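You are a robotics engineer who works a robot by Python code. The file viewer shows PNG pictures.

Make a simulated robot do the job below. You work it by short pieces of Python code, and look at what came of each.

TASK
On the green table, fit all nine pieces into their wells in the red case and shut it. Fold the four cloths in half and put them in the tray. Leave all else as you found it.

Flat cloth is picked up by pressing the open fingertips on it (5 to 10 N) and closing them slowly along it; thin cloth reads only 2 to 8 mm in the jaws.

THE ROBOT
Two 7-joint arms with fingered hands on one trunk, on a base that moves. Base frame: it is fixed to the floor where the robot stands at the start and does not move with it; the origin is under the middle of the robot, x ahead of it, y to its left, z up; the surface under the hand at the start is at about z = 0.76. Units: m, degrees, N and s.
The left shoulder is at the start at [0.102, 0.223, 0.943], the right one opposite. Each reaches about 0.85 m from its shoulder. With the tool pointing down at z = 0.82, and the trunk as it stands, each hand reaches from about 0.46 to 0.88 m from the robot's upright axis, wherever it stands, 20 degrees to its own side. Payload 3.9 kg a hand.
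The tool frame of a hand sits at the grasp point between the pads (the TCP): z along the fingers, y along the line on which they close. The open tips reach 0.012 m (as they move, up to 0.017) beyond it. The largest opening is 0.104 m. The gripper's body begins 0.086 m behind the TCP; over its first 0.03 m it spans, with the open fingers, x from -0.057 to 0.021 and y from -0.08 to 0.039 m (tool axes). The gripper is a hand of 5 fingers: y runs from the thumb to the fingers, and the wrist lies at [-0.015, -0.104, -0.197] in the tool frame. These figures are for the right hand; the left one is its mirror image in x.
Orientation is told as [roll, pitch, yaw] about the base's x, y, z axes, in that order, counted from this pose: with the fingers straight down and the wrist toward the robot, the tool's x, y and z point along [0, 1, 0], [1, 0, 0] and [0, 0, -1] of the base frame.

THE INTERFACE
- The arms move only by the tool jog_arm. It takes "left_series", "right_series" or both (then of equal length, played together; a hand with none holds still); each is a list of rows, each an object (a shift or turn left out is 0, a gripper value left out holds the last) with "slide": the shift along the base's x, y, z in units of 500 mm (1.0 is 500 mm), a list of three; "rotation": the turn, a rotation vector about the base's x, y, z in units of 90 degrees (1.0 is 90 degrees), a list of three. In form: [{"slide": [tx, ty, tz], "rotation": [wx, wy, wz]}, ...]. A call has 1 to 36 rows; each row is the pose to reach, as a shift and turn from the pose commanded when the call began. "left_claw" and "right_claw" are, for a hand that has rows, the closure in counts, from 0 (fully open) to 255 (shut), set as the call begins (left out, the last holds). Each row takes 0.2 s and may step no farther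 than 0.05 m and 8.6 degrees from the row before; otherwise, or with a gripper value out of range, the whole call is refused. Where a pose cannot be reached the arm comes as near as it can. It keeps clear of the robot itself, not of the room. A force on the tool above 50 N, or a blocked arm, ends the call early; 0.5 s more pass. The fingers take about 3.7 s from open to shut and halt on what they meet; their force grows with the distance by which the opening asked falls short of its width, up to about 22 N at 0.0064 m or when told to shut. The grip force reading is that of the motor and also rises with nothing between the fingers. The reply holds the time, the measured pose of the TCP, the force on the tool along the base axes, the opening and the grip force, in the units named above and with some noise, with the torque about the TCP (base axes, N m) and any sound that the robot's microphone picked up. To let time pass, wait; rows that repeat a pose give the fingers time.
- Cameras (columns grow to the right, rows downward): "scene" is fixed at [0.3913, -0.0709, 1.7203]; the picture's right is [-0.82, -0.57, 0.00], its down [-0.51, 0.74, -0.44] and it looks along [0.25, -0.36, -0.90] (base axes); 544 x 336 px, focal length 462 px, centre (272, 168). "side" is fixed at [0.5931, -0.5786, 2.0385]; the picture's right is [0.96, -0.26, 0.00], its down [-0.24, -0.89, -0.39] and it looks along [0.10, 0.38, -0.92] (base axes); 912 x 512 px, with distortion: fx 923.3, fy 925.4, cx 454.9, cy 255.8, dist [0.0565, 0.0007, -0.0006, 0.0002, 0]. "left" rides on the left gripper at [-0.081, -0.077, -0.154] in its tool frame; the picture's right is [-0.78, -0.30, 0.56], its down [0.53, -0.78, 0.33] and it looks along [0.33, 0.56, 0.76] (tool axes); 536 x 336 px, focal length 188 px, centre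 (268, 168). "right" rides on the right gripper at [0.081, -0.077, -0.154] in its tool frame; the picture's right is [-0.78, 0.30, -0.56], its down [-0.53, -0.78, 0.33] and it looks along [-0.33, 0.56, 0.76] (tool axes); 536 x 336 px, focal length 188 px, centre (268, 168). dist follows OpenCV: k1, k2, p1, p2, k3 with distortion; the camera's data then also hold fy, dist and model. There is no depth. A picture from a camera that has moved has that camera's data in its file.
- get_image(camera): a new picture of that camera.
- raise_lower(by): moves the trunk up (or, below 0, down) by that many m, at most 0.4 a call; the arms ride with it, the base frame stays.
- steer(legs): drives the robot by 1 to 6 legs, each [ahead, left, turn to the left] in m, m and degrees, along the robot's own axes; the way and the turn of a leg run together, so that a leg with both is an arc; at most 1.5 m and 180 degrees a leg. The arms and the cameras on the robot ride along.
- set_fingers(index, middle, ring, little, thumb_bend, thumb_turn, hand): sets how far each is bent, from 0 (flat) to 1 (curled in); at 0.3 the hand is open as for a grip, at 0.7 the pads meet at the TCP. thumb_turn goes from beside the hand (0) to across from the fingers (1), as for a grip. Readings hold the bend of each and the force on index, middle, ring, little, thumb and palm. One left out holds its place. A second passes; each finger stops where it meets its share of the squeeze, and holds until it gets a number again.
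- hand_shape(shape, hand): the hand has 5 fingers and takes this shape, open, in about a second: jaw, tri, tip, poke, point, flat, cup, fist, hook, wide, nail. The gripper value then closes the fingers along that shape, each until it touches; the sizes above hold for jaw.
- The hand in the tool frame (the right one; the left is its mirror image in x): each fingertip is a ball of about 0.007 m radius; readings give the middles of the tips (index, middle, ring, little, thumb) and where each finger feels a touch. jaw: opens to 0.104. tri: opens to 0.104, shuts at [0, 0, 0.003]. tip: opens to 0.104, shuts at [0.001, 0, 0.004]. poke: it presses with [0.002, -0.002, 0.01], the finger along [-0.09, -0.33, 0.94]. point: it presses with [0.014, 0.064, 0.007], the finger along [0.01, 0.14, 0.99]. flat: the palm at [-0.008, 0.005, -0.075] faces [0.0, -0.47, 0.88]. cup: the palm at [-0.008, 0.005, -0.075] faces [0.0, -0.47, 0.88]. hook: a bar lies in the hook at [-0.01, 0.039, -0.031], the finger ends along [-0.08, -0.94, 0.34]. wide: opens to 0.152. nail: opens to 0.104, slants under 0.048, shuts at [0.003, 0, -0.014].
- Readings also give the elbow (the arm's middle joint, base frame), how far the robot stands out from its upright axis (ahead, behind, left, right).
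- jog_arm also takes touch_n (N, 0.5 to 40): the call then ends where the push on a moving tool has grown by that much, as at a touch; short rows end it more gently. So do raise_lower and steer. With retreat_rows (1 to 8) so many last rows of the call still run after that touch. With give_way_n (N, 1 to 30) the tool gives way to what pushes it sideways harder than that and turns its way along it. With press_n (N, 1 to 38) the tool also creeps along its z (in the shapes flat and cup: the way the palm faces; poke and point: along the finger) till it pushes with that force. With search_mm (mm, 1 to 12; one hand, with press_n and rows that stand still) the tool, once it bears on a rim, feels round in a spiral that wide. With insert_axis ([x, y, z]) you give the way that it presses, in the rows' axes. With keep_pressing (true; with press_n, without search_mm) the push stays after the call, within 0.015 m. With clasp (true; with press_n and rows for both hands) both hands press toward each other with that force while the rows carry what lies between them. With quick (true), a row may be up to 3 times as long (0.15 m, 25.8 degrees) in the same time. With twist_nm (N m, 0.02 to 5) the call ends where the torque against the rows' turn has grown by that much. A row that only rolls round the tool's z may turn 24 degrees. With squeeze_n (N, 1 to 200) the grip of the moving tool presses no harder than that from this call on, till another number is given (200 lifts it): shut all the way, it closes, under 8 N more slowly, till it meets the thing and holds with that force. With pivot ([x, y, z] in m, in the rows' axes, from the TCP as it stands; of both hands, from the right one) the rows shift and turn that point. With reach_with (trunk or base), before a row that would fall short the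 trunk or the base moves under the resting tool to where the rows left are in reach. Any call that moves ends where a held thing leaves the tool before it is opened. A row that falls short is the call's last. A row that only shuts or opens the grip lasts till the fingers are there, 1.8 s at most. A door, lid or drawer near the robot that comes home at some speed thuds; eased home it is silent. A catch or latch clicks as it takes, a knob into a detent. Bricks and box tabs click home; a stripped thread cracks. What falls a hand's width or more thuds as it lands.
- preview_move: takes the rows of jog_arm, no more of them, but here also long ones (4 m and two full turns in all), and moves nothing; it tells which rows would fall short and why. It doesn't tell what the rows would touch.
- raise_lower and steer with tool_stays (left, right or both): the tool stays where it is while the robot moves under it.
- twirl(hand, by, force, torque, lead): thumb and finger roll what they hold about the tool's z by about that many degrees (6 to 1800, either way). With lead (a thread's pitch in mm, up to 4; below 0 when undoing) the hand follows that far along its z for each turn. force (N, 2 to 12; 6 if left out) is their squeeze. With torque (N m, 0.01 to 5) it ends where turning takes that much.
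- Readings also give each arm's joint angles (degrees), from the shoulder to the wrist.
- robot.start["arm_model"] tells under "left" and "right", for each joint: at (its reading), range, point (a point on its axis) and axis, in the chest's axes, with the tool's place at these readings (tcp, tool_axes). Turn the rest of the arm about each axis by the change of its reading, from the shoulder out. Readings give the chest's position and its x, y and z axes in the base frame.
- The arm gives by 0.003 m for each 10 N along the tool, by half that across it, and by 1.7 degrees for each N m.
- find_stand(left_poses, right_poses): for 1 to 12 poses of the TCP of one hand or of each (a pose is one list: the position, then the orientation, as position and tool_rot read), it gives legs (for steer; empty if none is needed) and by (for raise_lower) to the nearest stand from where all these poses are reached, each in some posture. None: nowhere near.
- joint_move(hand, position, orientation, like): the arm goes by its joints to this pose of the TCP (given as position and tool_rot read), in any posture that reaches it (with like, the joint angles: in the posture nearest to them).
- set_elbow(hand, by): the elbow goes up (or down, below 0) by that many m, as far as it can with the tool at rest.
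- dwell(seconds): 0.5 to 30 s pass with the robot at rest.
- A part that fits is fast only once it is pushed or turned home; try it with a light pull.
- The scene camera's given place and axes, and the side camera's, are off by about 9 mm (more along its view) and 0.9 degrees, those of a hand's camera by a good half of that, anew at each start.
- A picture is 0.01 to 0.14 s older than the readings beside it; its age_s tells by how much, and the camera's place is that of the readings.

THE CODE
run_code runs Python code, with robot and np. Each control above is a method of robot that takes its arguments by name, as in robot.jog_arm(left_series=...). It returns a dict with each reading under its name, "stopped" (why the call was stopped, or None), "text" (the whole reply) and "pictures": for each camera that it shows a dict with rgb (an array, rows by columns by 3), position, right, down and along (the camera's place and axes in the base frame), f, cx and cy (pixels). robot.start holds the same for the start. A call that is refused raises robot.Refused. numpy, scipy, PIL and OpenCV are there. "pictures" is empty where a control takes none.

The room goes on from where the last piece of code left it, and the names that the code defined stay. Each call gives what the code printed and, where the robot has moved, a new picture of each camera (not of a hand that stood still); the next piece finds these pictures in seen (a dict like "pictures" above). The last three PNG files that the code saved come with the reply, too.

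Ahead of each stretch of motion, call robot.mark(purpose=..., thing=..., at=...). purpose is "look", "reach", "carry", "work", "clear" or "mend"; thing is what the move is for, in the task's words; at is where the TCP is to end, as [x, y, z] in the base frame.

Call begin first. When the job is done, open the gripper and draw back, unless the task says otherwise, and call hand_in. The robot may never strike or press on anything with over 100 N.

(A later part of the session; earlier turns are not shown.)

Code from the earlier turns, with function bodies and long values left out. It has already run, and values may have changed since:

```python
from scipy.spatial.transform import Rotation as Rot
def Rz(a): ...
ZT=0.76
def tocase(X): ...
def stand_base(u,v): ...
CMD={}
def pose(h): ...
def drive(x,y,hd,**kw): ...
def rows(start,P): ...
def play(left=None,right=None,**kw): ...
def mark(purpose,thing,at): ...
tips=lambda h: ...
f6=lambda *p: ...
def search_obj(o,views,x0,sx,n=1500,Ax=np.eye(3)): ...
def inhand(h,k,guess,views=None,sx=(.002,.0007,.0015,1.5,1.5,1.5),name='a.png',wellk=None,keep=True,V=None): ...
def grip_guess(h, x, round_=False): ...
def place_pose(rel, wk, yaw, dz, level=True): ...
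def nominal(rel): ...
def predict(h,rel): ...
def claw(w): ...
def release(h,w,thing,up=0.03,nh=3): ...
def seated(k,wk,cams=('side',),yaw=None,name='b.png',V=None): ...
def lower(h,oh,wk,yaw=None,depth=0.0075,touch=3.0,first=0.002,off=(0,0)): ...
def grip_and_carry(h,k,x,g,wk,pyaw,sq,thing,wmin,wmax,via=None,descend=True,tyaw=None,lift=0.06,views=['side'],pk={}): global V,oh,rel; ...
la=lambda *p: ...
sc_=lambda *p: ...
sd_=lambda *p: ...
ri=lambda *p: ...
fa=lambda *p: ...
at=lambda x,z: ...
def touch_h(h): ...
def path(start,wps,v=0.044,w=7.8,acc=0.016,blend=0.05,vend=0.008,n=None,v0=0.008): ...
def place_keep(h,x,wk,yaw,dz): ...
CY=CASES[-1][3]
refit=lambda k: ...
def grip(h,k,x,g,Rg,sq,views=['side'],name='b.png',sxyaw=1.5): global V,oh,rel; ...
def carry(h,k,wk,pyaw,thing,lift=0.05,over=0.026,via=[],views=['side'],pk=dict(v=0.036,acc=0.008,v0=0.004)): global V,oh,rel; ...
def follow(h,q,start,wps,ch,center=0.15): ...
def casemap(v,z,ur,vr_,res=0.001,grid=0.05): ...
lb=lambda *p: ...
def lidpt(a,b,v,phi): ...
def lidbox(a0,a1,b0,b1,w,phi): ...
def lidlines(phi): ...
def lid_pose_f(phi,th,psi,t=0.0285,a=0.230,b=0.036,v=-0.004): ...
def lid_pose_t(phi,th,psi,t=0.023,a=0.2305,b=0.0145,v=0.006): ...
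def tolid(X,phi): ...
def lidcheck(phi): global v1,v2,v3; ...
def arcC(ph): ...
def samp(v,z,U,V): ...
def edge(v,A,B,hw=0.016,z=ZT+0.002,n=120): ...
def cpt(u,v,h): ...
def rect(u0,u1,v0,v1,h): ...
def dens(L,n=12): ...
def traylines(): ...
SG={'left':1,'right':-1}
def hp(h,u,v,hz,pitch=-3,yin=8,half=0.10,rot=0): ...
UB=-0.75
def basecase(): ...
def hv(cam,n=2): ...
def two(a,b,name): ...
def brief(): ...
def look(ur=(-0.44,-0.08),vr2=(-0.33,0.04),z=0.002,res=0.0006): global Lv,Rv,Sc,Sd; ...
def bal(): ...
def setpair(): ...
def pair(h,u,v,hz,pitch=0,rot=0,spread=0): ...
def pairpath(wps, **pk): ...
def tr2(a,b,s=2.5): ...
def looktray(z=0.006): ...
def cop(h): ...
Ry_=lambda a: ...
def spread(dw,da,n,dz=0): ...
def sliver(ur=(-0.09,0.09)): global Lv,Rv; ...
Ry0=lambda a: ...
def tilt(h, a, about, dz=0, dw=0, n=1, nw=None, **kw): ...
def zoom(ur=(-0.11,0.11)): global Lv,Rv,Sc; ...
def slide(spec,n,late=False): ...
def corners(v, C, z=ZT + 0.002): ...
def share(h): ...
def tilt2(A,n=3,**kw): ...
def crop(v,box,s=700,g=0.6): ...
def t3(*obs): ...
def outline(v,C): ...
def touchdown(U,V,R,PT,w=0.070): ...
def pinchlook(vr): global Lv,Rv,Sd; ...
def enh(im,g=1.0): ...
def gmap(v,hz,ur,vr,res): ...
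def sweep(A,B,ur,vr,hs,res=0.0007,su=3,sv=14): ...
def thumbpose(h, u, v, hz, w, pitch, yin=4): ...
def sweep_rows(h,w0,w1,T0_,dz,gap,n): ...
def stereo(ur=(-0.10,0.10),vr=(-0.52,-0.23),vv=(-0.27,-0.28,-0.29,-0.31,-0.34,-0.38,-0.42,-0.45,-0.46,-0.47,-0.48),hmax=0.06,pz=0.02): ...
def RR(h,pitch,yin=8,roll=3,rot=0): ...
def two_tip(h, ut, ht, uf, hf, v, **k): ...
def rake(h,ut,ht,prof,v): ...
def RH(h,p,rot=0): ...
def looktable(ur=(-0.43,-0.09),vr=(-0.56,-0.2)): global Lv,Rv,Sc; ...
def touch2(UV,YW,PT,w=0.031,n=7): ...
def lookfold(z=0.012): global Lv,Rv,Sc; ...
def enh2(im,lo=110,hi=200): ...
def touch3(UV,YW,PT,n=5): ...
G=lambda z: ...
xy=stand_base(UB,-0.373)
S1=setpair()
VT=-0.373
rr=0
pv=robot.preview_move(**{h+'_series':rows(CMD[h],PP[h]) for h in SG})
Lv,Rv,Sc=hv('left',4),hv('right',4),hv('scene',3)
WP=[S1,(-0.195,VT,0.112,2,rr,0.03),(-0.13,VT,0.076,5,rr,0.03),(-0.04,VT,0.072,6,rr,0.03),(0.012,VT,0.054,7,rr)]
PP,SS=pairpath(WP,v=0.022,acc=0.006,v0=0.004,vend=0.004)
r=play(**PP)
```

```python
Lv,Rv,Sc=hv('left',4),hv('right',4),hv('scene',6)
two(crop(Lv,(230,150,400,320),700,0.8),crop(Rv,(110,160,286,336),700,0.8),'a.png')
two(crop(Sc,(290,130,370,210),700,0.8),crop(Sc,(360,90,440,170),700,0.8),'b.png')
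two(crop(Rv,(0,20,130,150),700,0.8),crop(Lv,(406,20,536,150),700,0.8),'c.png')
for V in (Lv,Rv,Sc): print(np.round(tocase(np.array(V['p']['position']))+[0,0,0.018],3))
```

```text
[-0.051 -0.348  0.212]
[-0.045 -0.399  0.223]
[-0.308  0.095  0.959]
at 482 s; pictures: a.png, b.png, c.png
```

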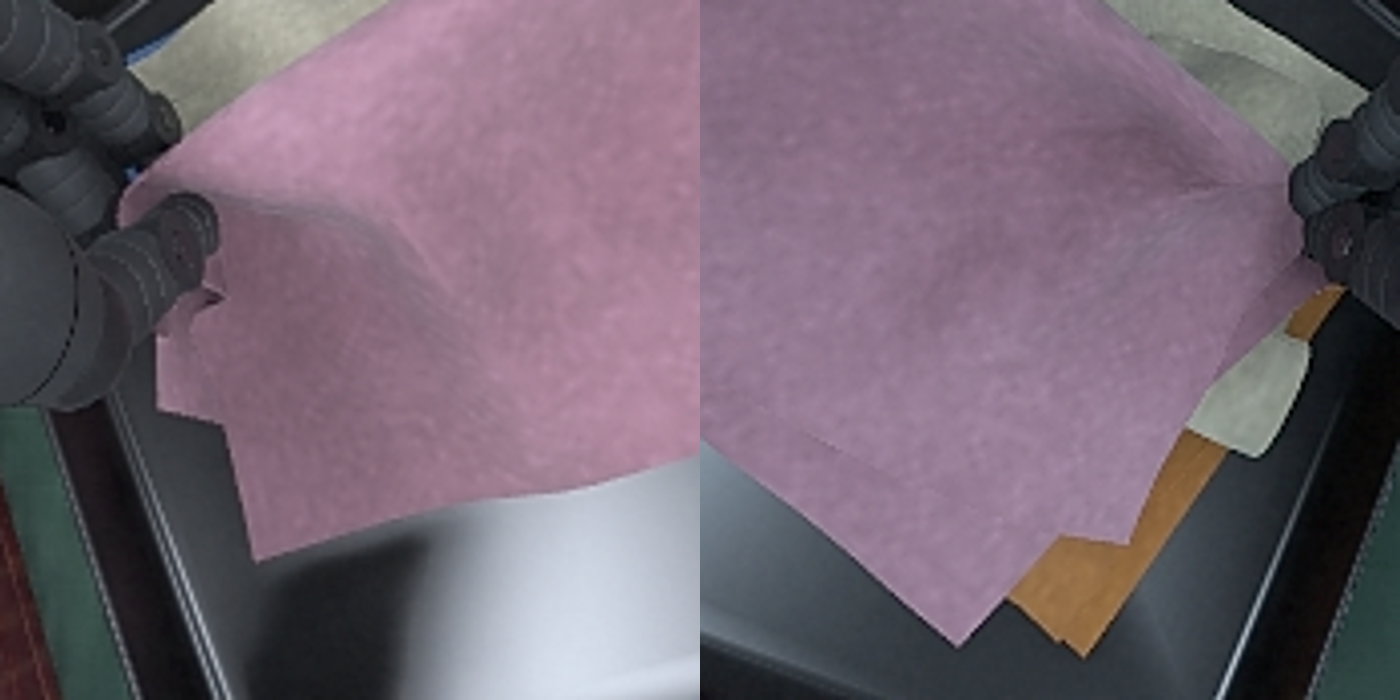

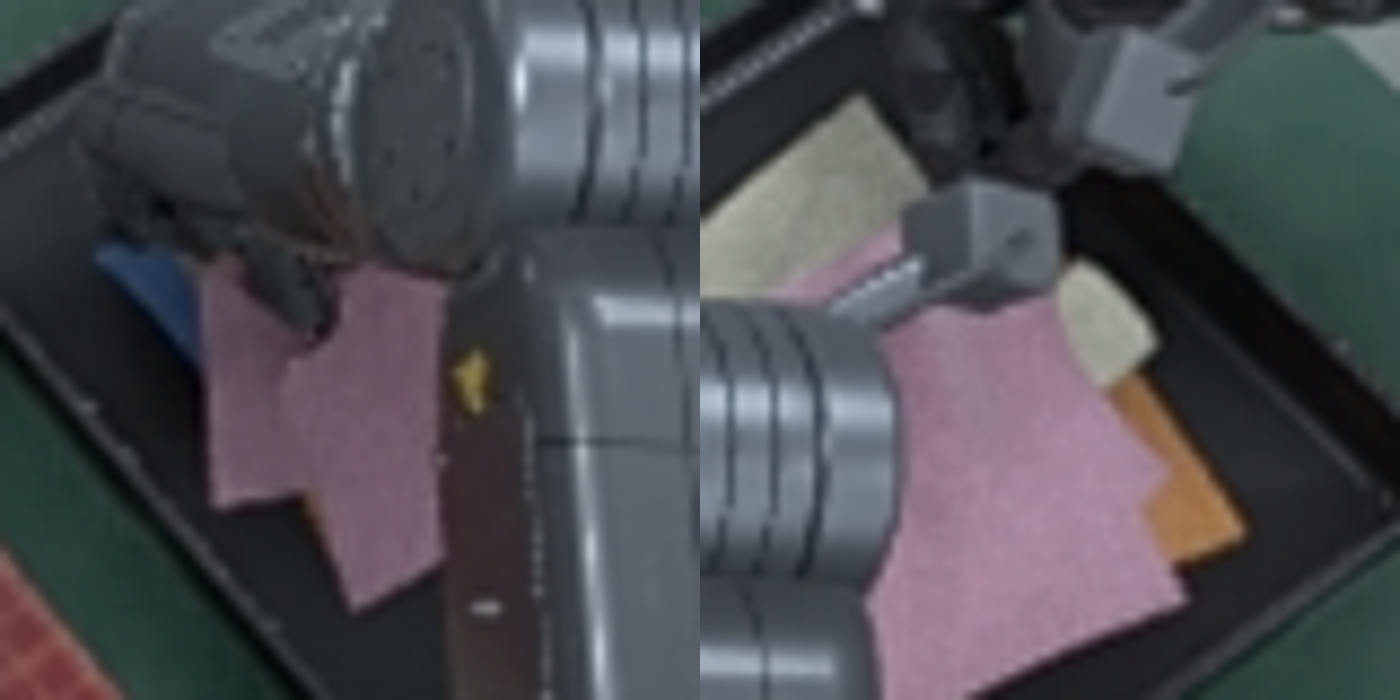

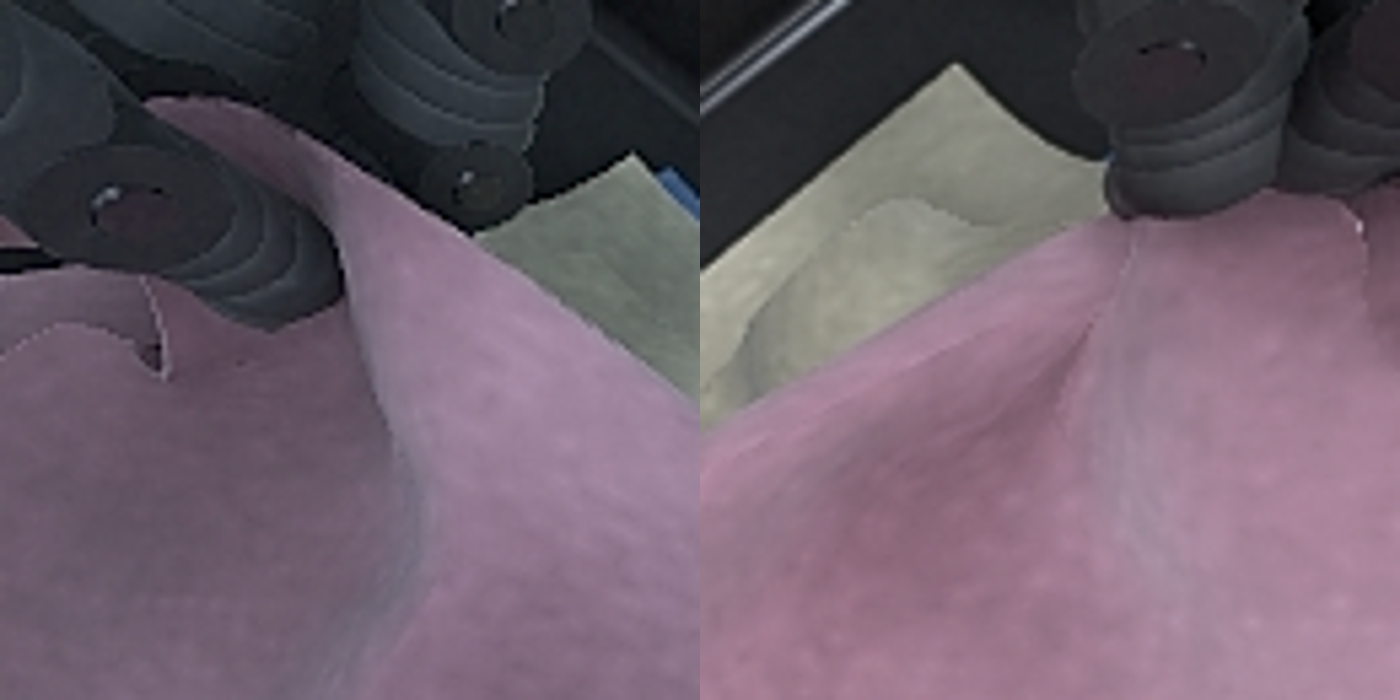

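```python
C_={'botL':t3((Lv,(268.1,249.6)),(Sc,(314.2,188.3))),'topL':t3((Lv,(292.4,286.7)),(Sc,(330.5,200.2))),
'botR':t3((Rv,(174.9,322.9)),(Sc,(416.0,158.6))),'topR':t3((Rv,(218.1,297.0)),(Sc,(414.3,143.7)))}
for k,v in C_.items():
    h='left' if k[-1]=='L' else 'right'; T=tips(h); pp=tocase((T[0]+T[1])/4+T[4]/2)+[0,0,0.018]
    print(k,v,np.round(pp,4),np.round(v[0]-pp,3),round(np.linalg.norm(v[0]-pp),3))
for h in SG: print(np.round(np.array([tocase(t) for t in tips(h)])[[0,1,4]]+[0,0,0.018],4))
```

```text
botL (array([-0.0155, -0.2245,  0.0033]), [array([0.3, 0.4]), array([-0.2, -0.2])]) [ 0.0113 -0.2738  0.0502] [-0.027  0.049 -0.047] 0.073
topL (array([-0.0598, -0.2356,  0.0032]), [array([0.3, 0.3]), array([-0.2, -0.1])]) [ 0.0113 -0.2738  0.0502] [-0.071  0.038 -0.047] 0.093
botR (array([-0.0984, -0.4604,  0.0064]), [array([0.3, 0.7]), array([-0.3,  0.1])]) [ 0.0122 -0.472   0.0579] [-0.111  0.012 -0.051] 0.123
topR (array([-0.068 , -0.4847,  0.008 ]), [array([-0., -0.]), array([ 0., -0.])]) [ 0.0122 -0.472   0.0579] [-0.08  -0.013 -0.05 ] 0.095
[[ 0.0228 -0.2781  0.0453]
 [ 0.001  -0.2596  0.0534]
 [ 0.0107 -0.2788  0.0509]]
[[ 0.015  -0.4628  0.0584]
 [ 0.0161 -0.4812  0.0564]
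 [ 0.0089 -0.472   0.0584]]
at 482 s; pictures: none, as the robot has not moved
```

```python
def pinchpt(h):
    T=tips(h); return (T[0]+T[1])/4+T[4]/2
for h in SG: CMD[h]=pose(h)
OFF={h:pose(h)[0]-pinchpt(h) for h in SG}; R00={h:pose(h)[1] for h in SG}
def cur(h): 
    c=tocase(pinchpt(h)); return np.array([c[0],c[1],pinchpt(h)[2]-ZT])
def ph(h,q,rot,dp=0):
    M=Rz(rot)@Rz(CY)@Rot.from_euler('y',dp,degrees=True).as_matrix()@Rz(-CY)
    return cpt(*q)+M@OFF[h],M@R00[h]
def twin(K,n):
    # K: list of (left xyz, right xyz, rot, dpitch); smooth spline through them
    from scipy.interpolate import PchipInterpolator
    A=np.array([np.r_[k[0],k[1],k[2],k[3]] for k in K],float)
    d=np.r_[0,np.cumsum([max(np.linalg.norm(a[:3]-b[:3]),np.linalg.norm(a[3:6]-b[3:6])) for a,b in zip(A[:-1],A[1:])])]
    f=PchipInterpolator(d/d[-1],A); t=np.arange(1,n+1)/n; s=0.35*t+0.65*(3*t**2-2*t**3); Q=f(s)
    print('span',np.round(np.linalg.norm(Q[:,:3]-Q[:,3:6],axis=1),3))
    return {'left':[ph('left',q[:3],q[6],q[7]) for q in Q],'right':[ph('right',q[3:6],q[6],q[7]) for q in Q]}
K0=(cur('left'),cur('right'),0,0); print(K0)
K1=((0.006,-0.265,0.064),(-0.028,-0.458,0.096),-9,0)
K2=((-0.003,-0.257,0.074),(-0.073,-0.440,0.114),-19,-1)
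PP=twin([K0,K1,K2],9)
pv=robot.preview_move(**{h+'_series':rows(CMD[h],PP[h]) for h in SG}); print(pv['text'])
```

```text
(array([ 0.01128402, -0.27382724,  0.05018913]), array([ 0.01222818, -0.47198811,  0.05792021]), 0, 0)
span [0.198 0.198 0.198 0.198 0.199 0.199 0.199 0.2   0.2  ]
every row is in reach
left fingertips at the last pose, as now bent (base frame): [[0.569, -0.516, 0.83], [0.563, -0.487, 0.838], [0.584, -0.485, 0.901], [0.591, -0.475, 0.905], [0.56, -0.508, 0.836]]
right fingertips at the last pose, as now bent (base frame): [[0.443, -0.649, 0.876], [0.433, -0.664, 0.874], [0.429, -0.681, 0.942], [0.421, -0.691, 0.948], [0.434, -0.653, 0.876]]
at 482 s; pictures: scene, side
```

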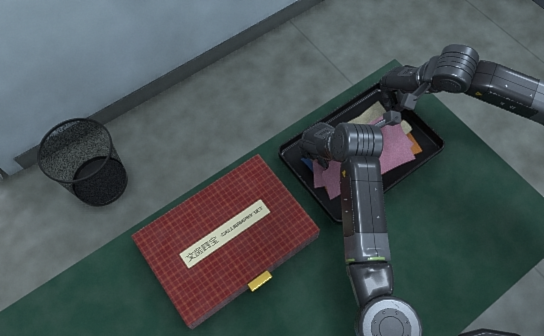

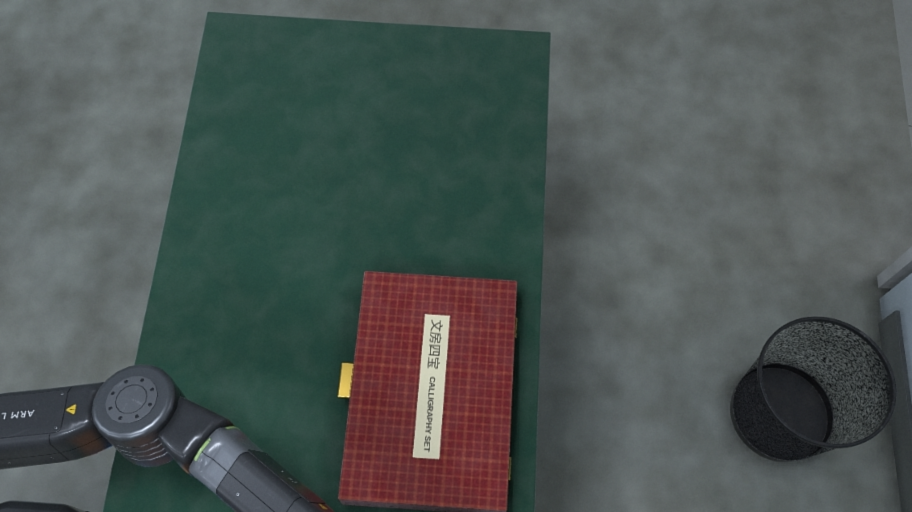

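```python
mark('work','pink cloth',PP['right'][-1][0])
r=play(**PP); print(r['stopped']); brief(); print(cur('left'),cur('right'))
def lookpink(z=0.006):
    global Lv,Rv,Sc
    Lv,Rv,Sc=hv('left',2),hv('right',2),hv('scene',4)
    two(casemap(Lv,ZT+z,(-0.14,0.12),(-0.55,-0.2),0.0005,0.02),casemap(Rv,ZT+z,(-0.14,0.12),(-0.55,-0.2),0.0005,0.02),'a.png')
    two(casemap(Sc,ZT+z,(-0.14,0.12),(-0.55,-0.2),0.0005,0.02),crop(Sc,(270,50,460,230),550,0.8),'b.png')
    two(crop(Lv,(200,0,536,336),672,0.8),crop(Rv,(0,0,336,336),672,0.8),'c.png')
lookpink()
```

```text
TEXT: ["left joints allow a turn about the tool's z of: [30.0, -70.0]", "right joints allow a turn about the tool's z of: [60.0, -50.0]"]
None
left uvh [-0.0016 -0.2538  0.0734] [ -0.3   6.1 -21.9] F [0.2, 0.3, -0.2] w 0.0015 gf 21.9 ff [0.0, 0.0, 0.0, 0.1, 0.0, 0.1] el [-0.33  0.21]
right uvh [-0.0668 -0.4427  0.1163] [  0.6   6.2 -14.2] F [0.5, 0.5, 0.5] w 0.0 gf 22.0 ff [0.0, 0.1, 0.0, 0.1, 0.1, 0.0] el [-0.35  0.29]
[-0.00259162 -0.25705085  0.07383529] [-0.07270864 -0.44051563  0.11471951]
at 485 s; pictures: scene, right, left, side, a.png, b.png, c.png
```

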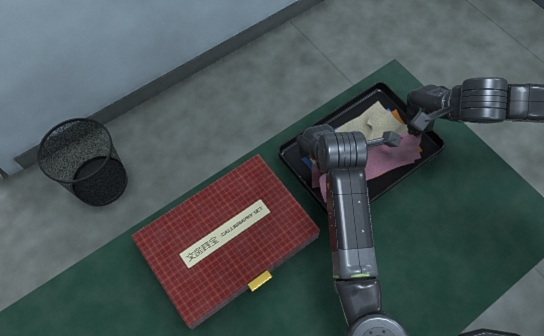

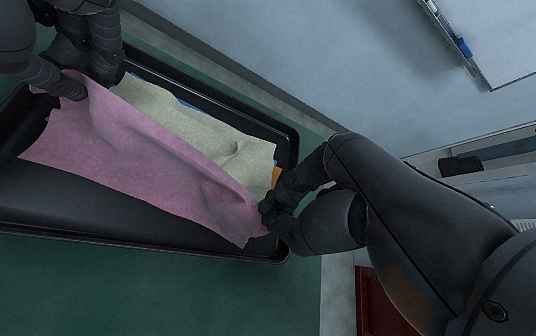

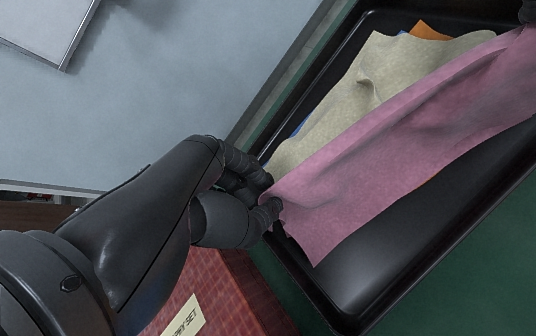

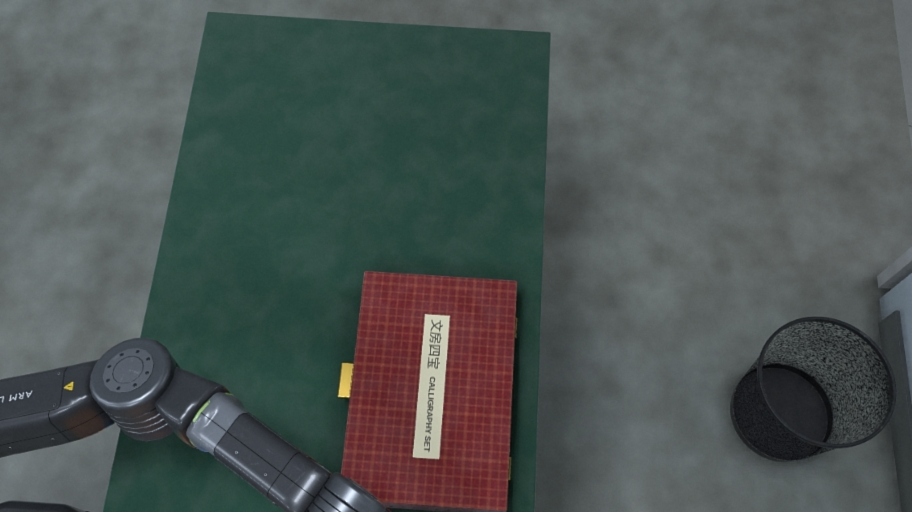

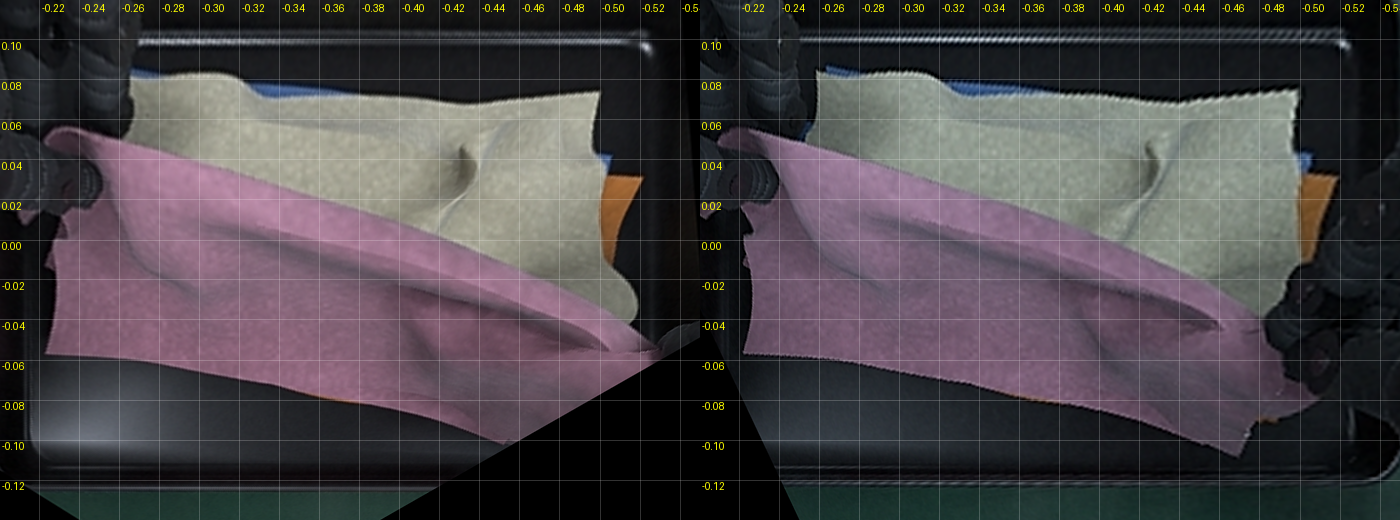

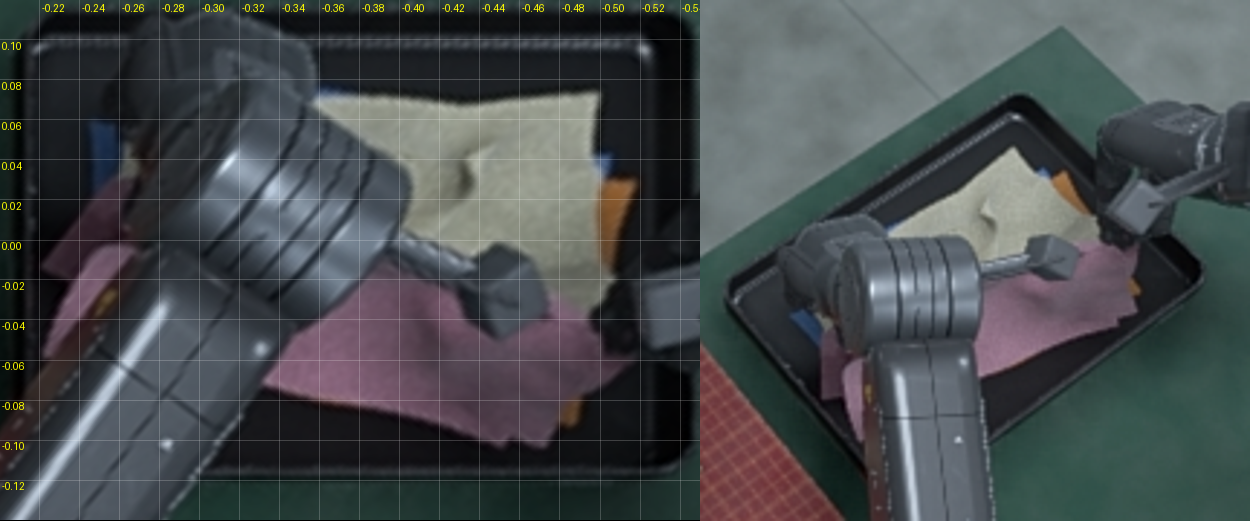

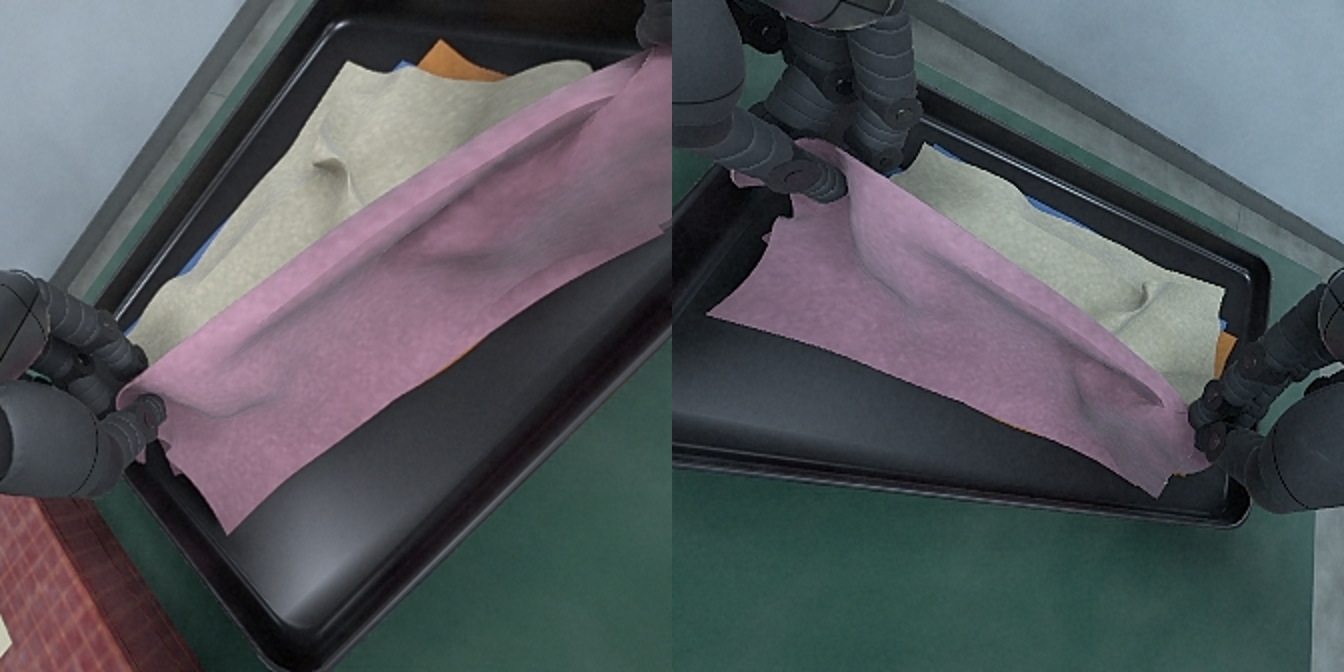

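```python
K0=(cur('left'),cur('right'),-19,-1)
K1=((0.004,-0.259,0.064),(-0.067,-0.443,0.092),-19,-1)
K2=((0.028,-0.266,0.052),(-0.040,-0.453,0.066),-19,-1)
K3=((0.054,-0.274,0.038),(-0.009,-0.463,0.044),-18,-2)
PP=twin([K0,K1,K2,K3],11)
pv=robot.preview_move(**{h+'_series':rows(CMD[h],PP[h]) for h in SG}); print(pv['text'][:200])
assert 'every row' in pv['text']
mark('carry','pink cloth',PP['right'][-1][0])
r=play(**PP); print(r['stopped']); brief(); print(cur('left'),cur('right'))
lookpink()
```

```text
span [0.2   0.2   0.199 0.199 0.199 0.199 0.2   0.2   0.199 0.199 0.199]
left hand would fall short: row 11 (row 11: joint 4 at its end (1 is at the shoulder); short by 0.005 m and 0.0 degrees; the last pose is in reach with the trunk moved by -0.05 m; with reach_with the 
Traceback (most recent call last):
  File "code210", line 8, in <module>
    assert 'every row' in pv['text']
           ^^^^^^^^^^^^^^^^^^^^^^^^^
AssertionError
at 485 s; pictures: scene, side
```

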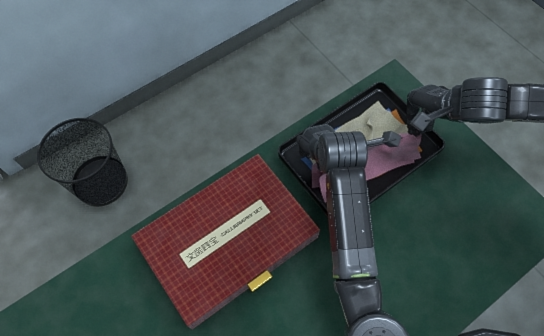

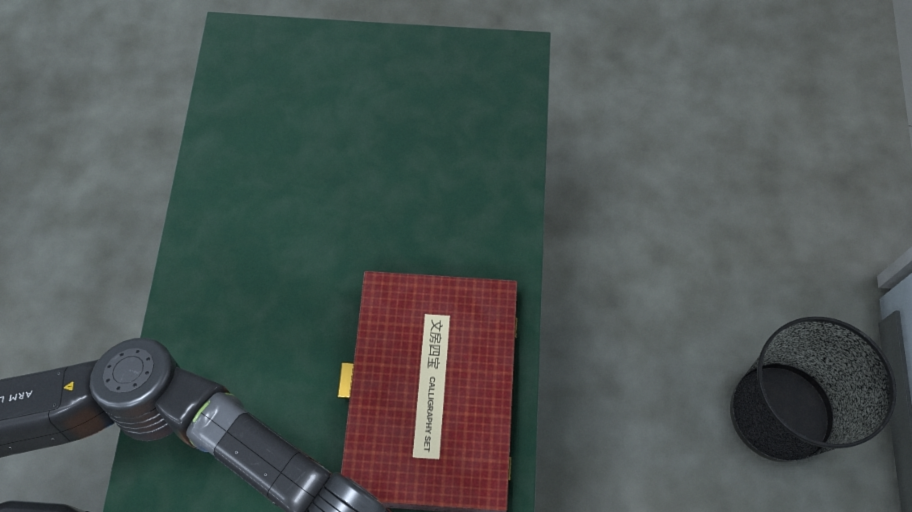

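```python
K1=((0.004,-0.259,0.064),(-0.067,-0.443,0.092),-19,-1.5)
K2=((0.028,-0.266,0.052),(-0.040,-0.453,0.066),-19,-3)
K3=((0.054,-0.274,0.038),(-0.009,-0.463,0.044),-18,-6)
PP=twin([K0,K1,K2,K3],11)
pv=robot.preview_move(**{h+'_series':rows(CMD[h],PP[h]) for h in SG}); print(pv['text'][:200])
assert 'every row' in pv['text']
mark('carry','pink cloth',PP['right'][-1][0])
r=play(**PP); print(r['stopped']); brief(); print(cur('left'),cur('right'))
lookpink()
```

```text
span [0.2   0.2   0.199 0.199 0.199 0.199 0.2   0.2   0.199 0.199 0.199]
every row is in reach
left fingertips at the last pose, as now bent (base frame): [[0.618, -0.551, 0.795], [0.61, -0.521, 0.802], [0.627, -0.516, 0.865], [0.634, -0.506, 0.869], [0.608, -0.543, 0.8]]

TEXT: ["left joints allow a turn about the tool's z of: [10.0, -50.0]", "right joints allow a turn about the tool's z of: [40.0, -40.0]"]
None
left uvh [ 0.0548 -0.2707  0.0374] [  0.2   1.3 -20.7] F [-0.1, -0.2, -0.3] w 0.0015 gf 22.3 ff [0.0, 0.1, 0.0, 0.0, 0.0, 0.0] el [-0.32  0.2 ]
right uvh [-0.0034 -0.4653  0.0459] [  0.    1.3 -13.5] F [0.2, 0.8, 0.5] w 0.0 gf 22.2 ff [0.0, 0.1, 0.0, 0.1, 0.0, 0.0] el [-0.33  0.25]
[ 0.05380612 -0.27397381  0.03782871] [-0.00923876 -0.46327296  0.04378429]
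at 487 s; pictures: scene, right, left, side, a.png, b.png, c.png
```

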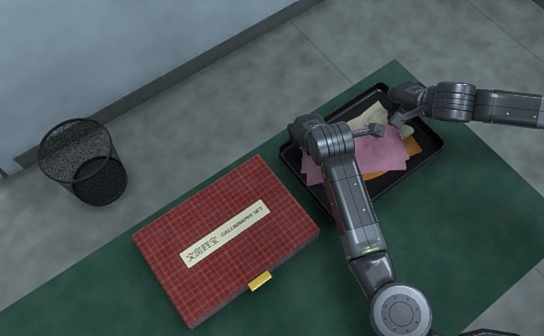

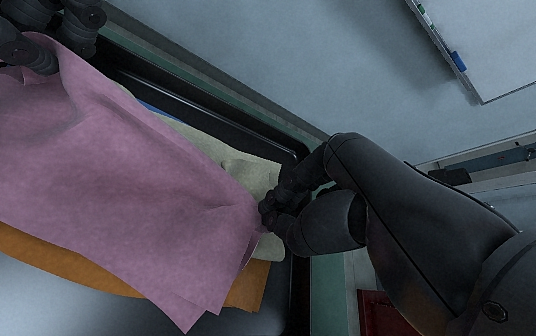

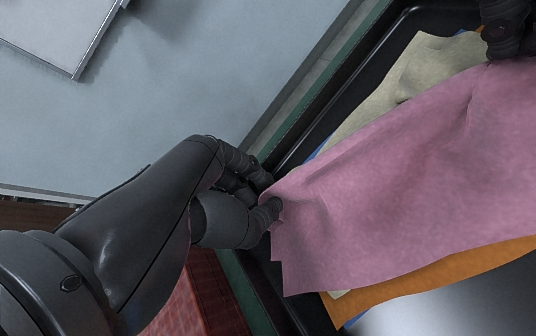

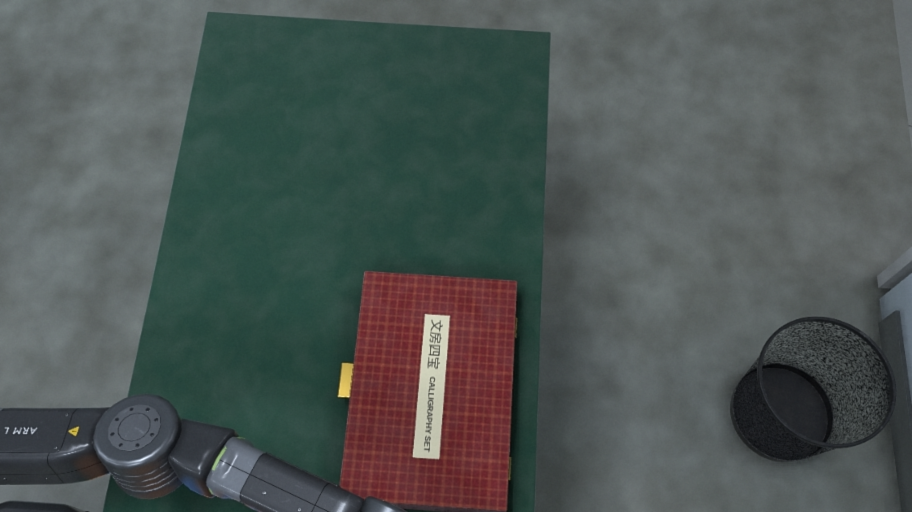

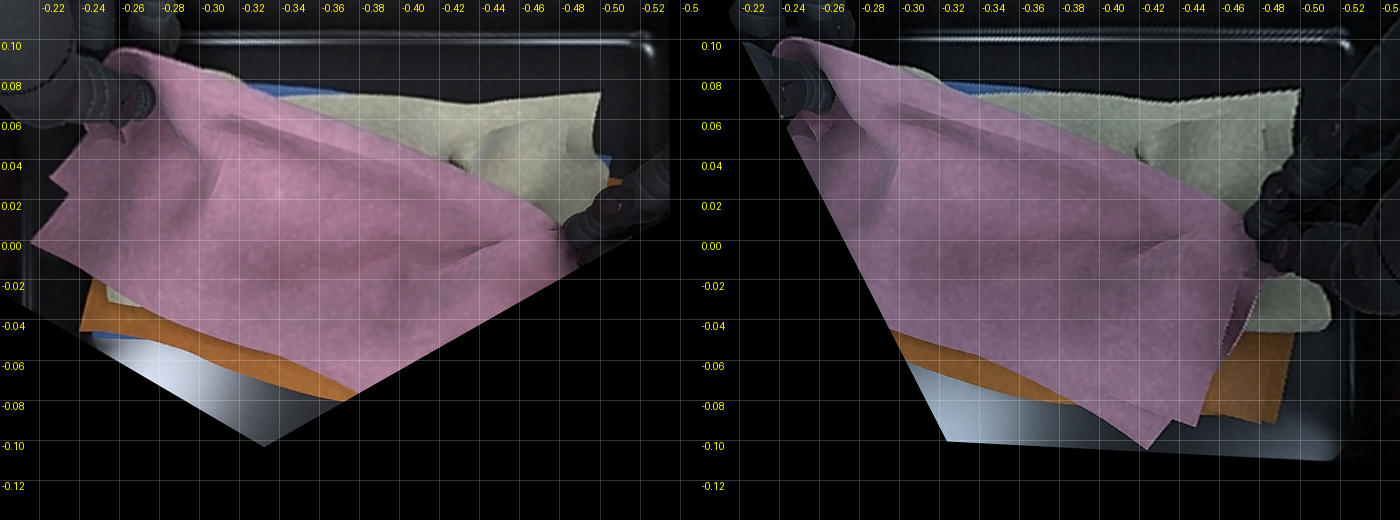

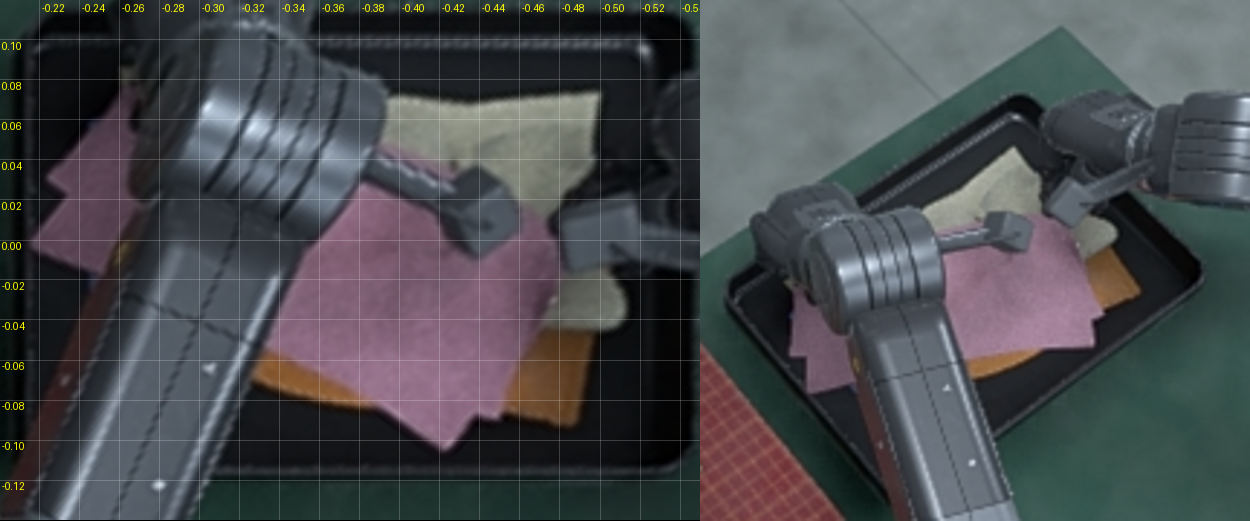

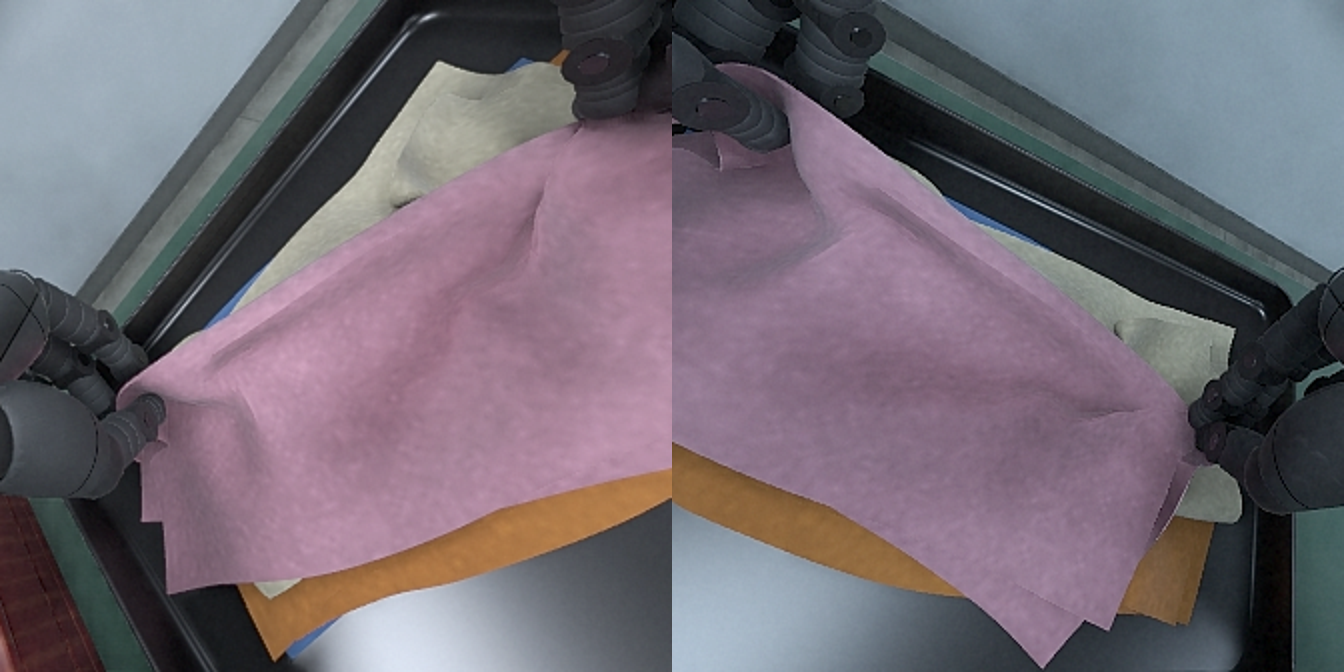

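```python
K0=(cur('left'),cur('right'),-18,-6)
K1=((0.036,-0.266,0.090),(-0.040,-0.449,0.098),-20,-6)
K2=((0.005,-0.266,0.142),(-0.068,-0.450,0.152),-19,-6)
K3=((-0.10,-0.272,0.158),(-0.135,-0.467,0.168),-9,-7)
K4=((-0.225,-0.274,0.158),(-0.225,-0.472,0.168),0,-7)
PP=twin([K0,K1,K2,K3,K4],19)
pv=robot.preview_move(**{h+'_series':rows(CMD[h],PP[h]) for h in SG}); print(pv['text'][:200])
assert 'every row' in pv['text']
mark('mend','pink cloth',PP['left'][-1][0])
r=play(**PP); print(r['stopped']); brief(); print(cur('left'),cur('right'))
Lv,Rv,Sc=hv('left',3),hv('right',3),hv('scene',5)
two(casemap(Sc,ZT+0.015,(-0.14,0.12),(-0.55,-0.2),0.0005,0.02),crop(Sc,(270,50,544,300),570,0.8),'b.png')
two(crop(Lv,(200,0,536,336),672,0.8),crop(Rv,(0,0,336,336),672,0.8),'c.png')
```

```text
span [0.199 0.199 0.198 0.198 0.199 0.199 0.198 0.198 0.198 0.198 0.198 0.198 0.198 0.198 0.198 0.198 0.198 0.198 0.198]
every row is in reach
left fingertips at the last pose, as now bent (base frame): [[0.358, -0.456, 0.915], [0.341, -0.43, 0.922], [0.355, -0.419, 0.985], [0.358, -0.408, 0.989], [0.346, -0.451, 0.92]]
TEXT: ["left joints allow a turn about the tool's z of: [180.0, -140.0]", "right joints allow a turn about the tool's z of: [130.0, -50.0]"]
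None
left uvh [-0.2251 -0.2705  0.1575] [-0.1  0.1 -3.1] F [0.4, 0.0, -0.4] w 0.0015 gf 22.3 ff [0.1, 0.0, 0.1, 0.0, 0.1, 0.0] el [-0.39  0.25]
right uvh [-0.2187 -0.4726  0.1709] [ 0.  -0.1  4.5] F [0.1, 0.2, 0.4] w 0.0 gf 22.6 ff [0.0, 0.0, 0.0, 0.0, 0.1, 0.0] el [-0.42  0.33]
[-0.2250566  -0.27396248  0.15795198] [-0.22420564 -0.47259322  0.16863693]
at 493 s; pictures: scene, right, left, side, b.png, c.png
```

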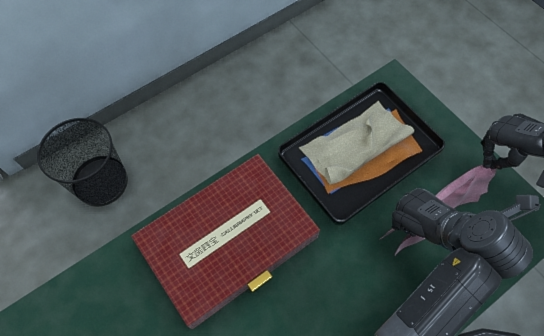

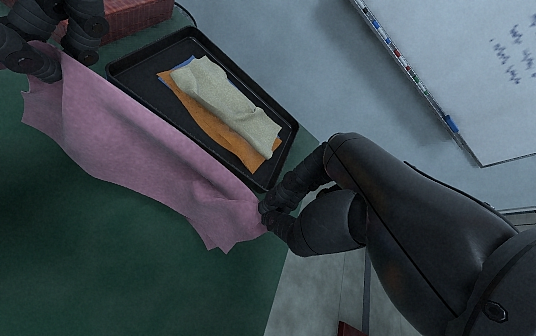

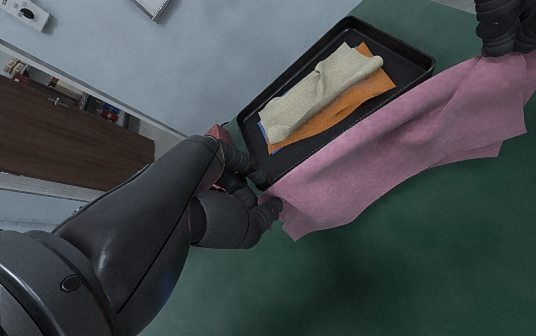

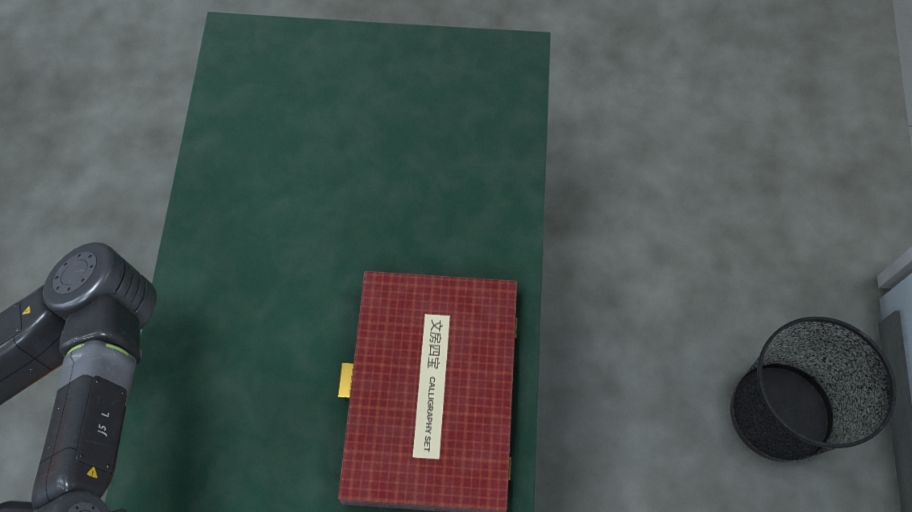

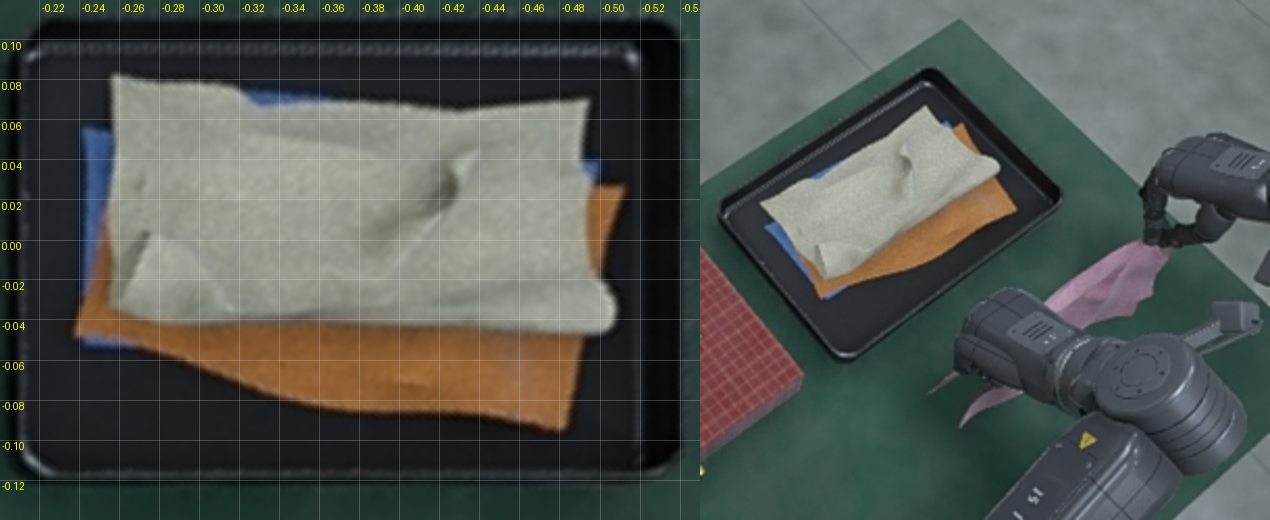

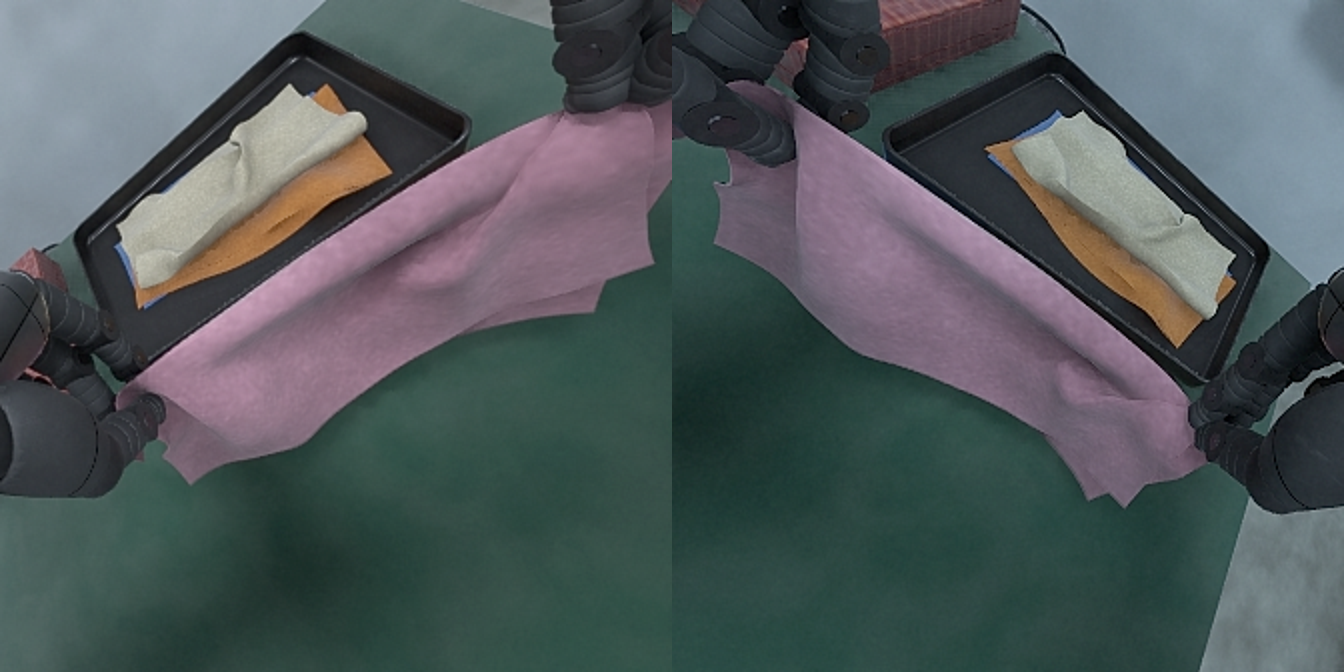

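```python
Lv,Rv,Sc=hv('left',8),hv('right',8),hv('scene',8)
two(crop(Lv,(245,30,405,170),720,0.8),crop(Rv,(145,45,305,185),720,0.8),'a.png')
two(crop(Sc,(290,90,430,200),720,0.8),crop(Sc,(370,150,510,270),660,0.8),'b.png')
two(crop(Lv,(240,100,536,260),720,0.8),crop(Rv,(0,100,296,260),720,0.8),'c.png')
```

```text
at 493 s; pictures: a.png, b.png, c.png
```

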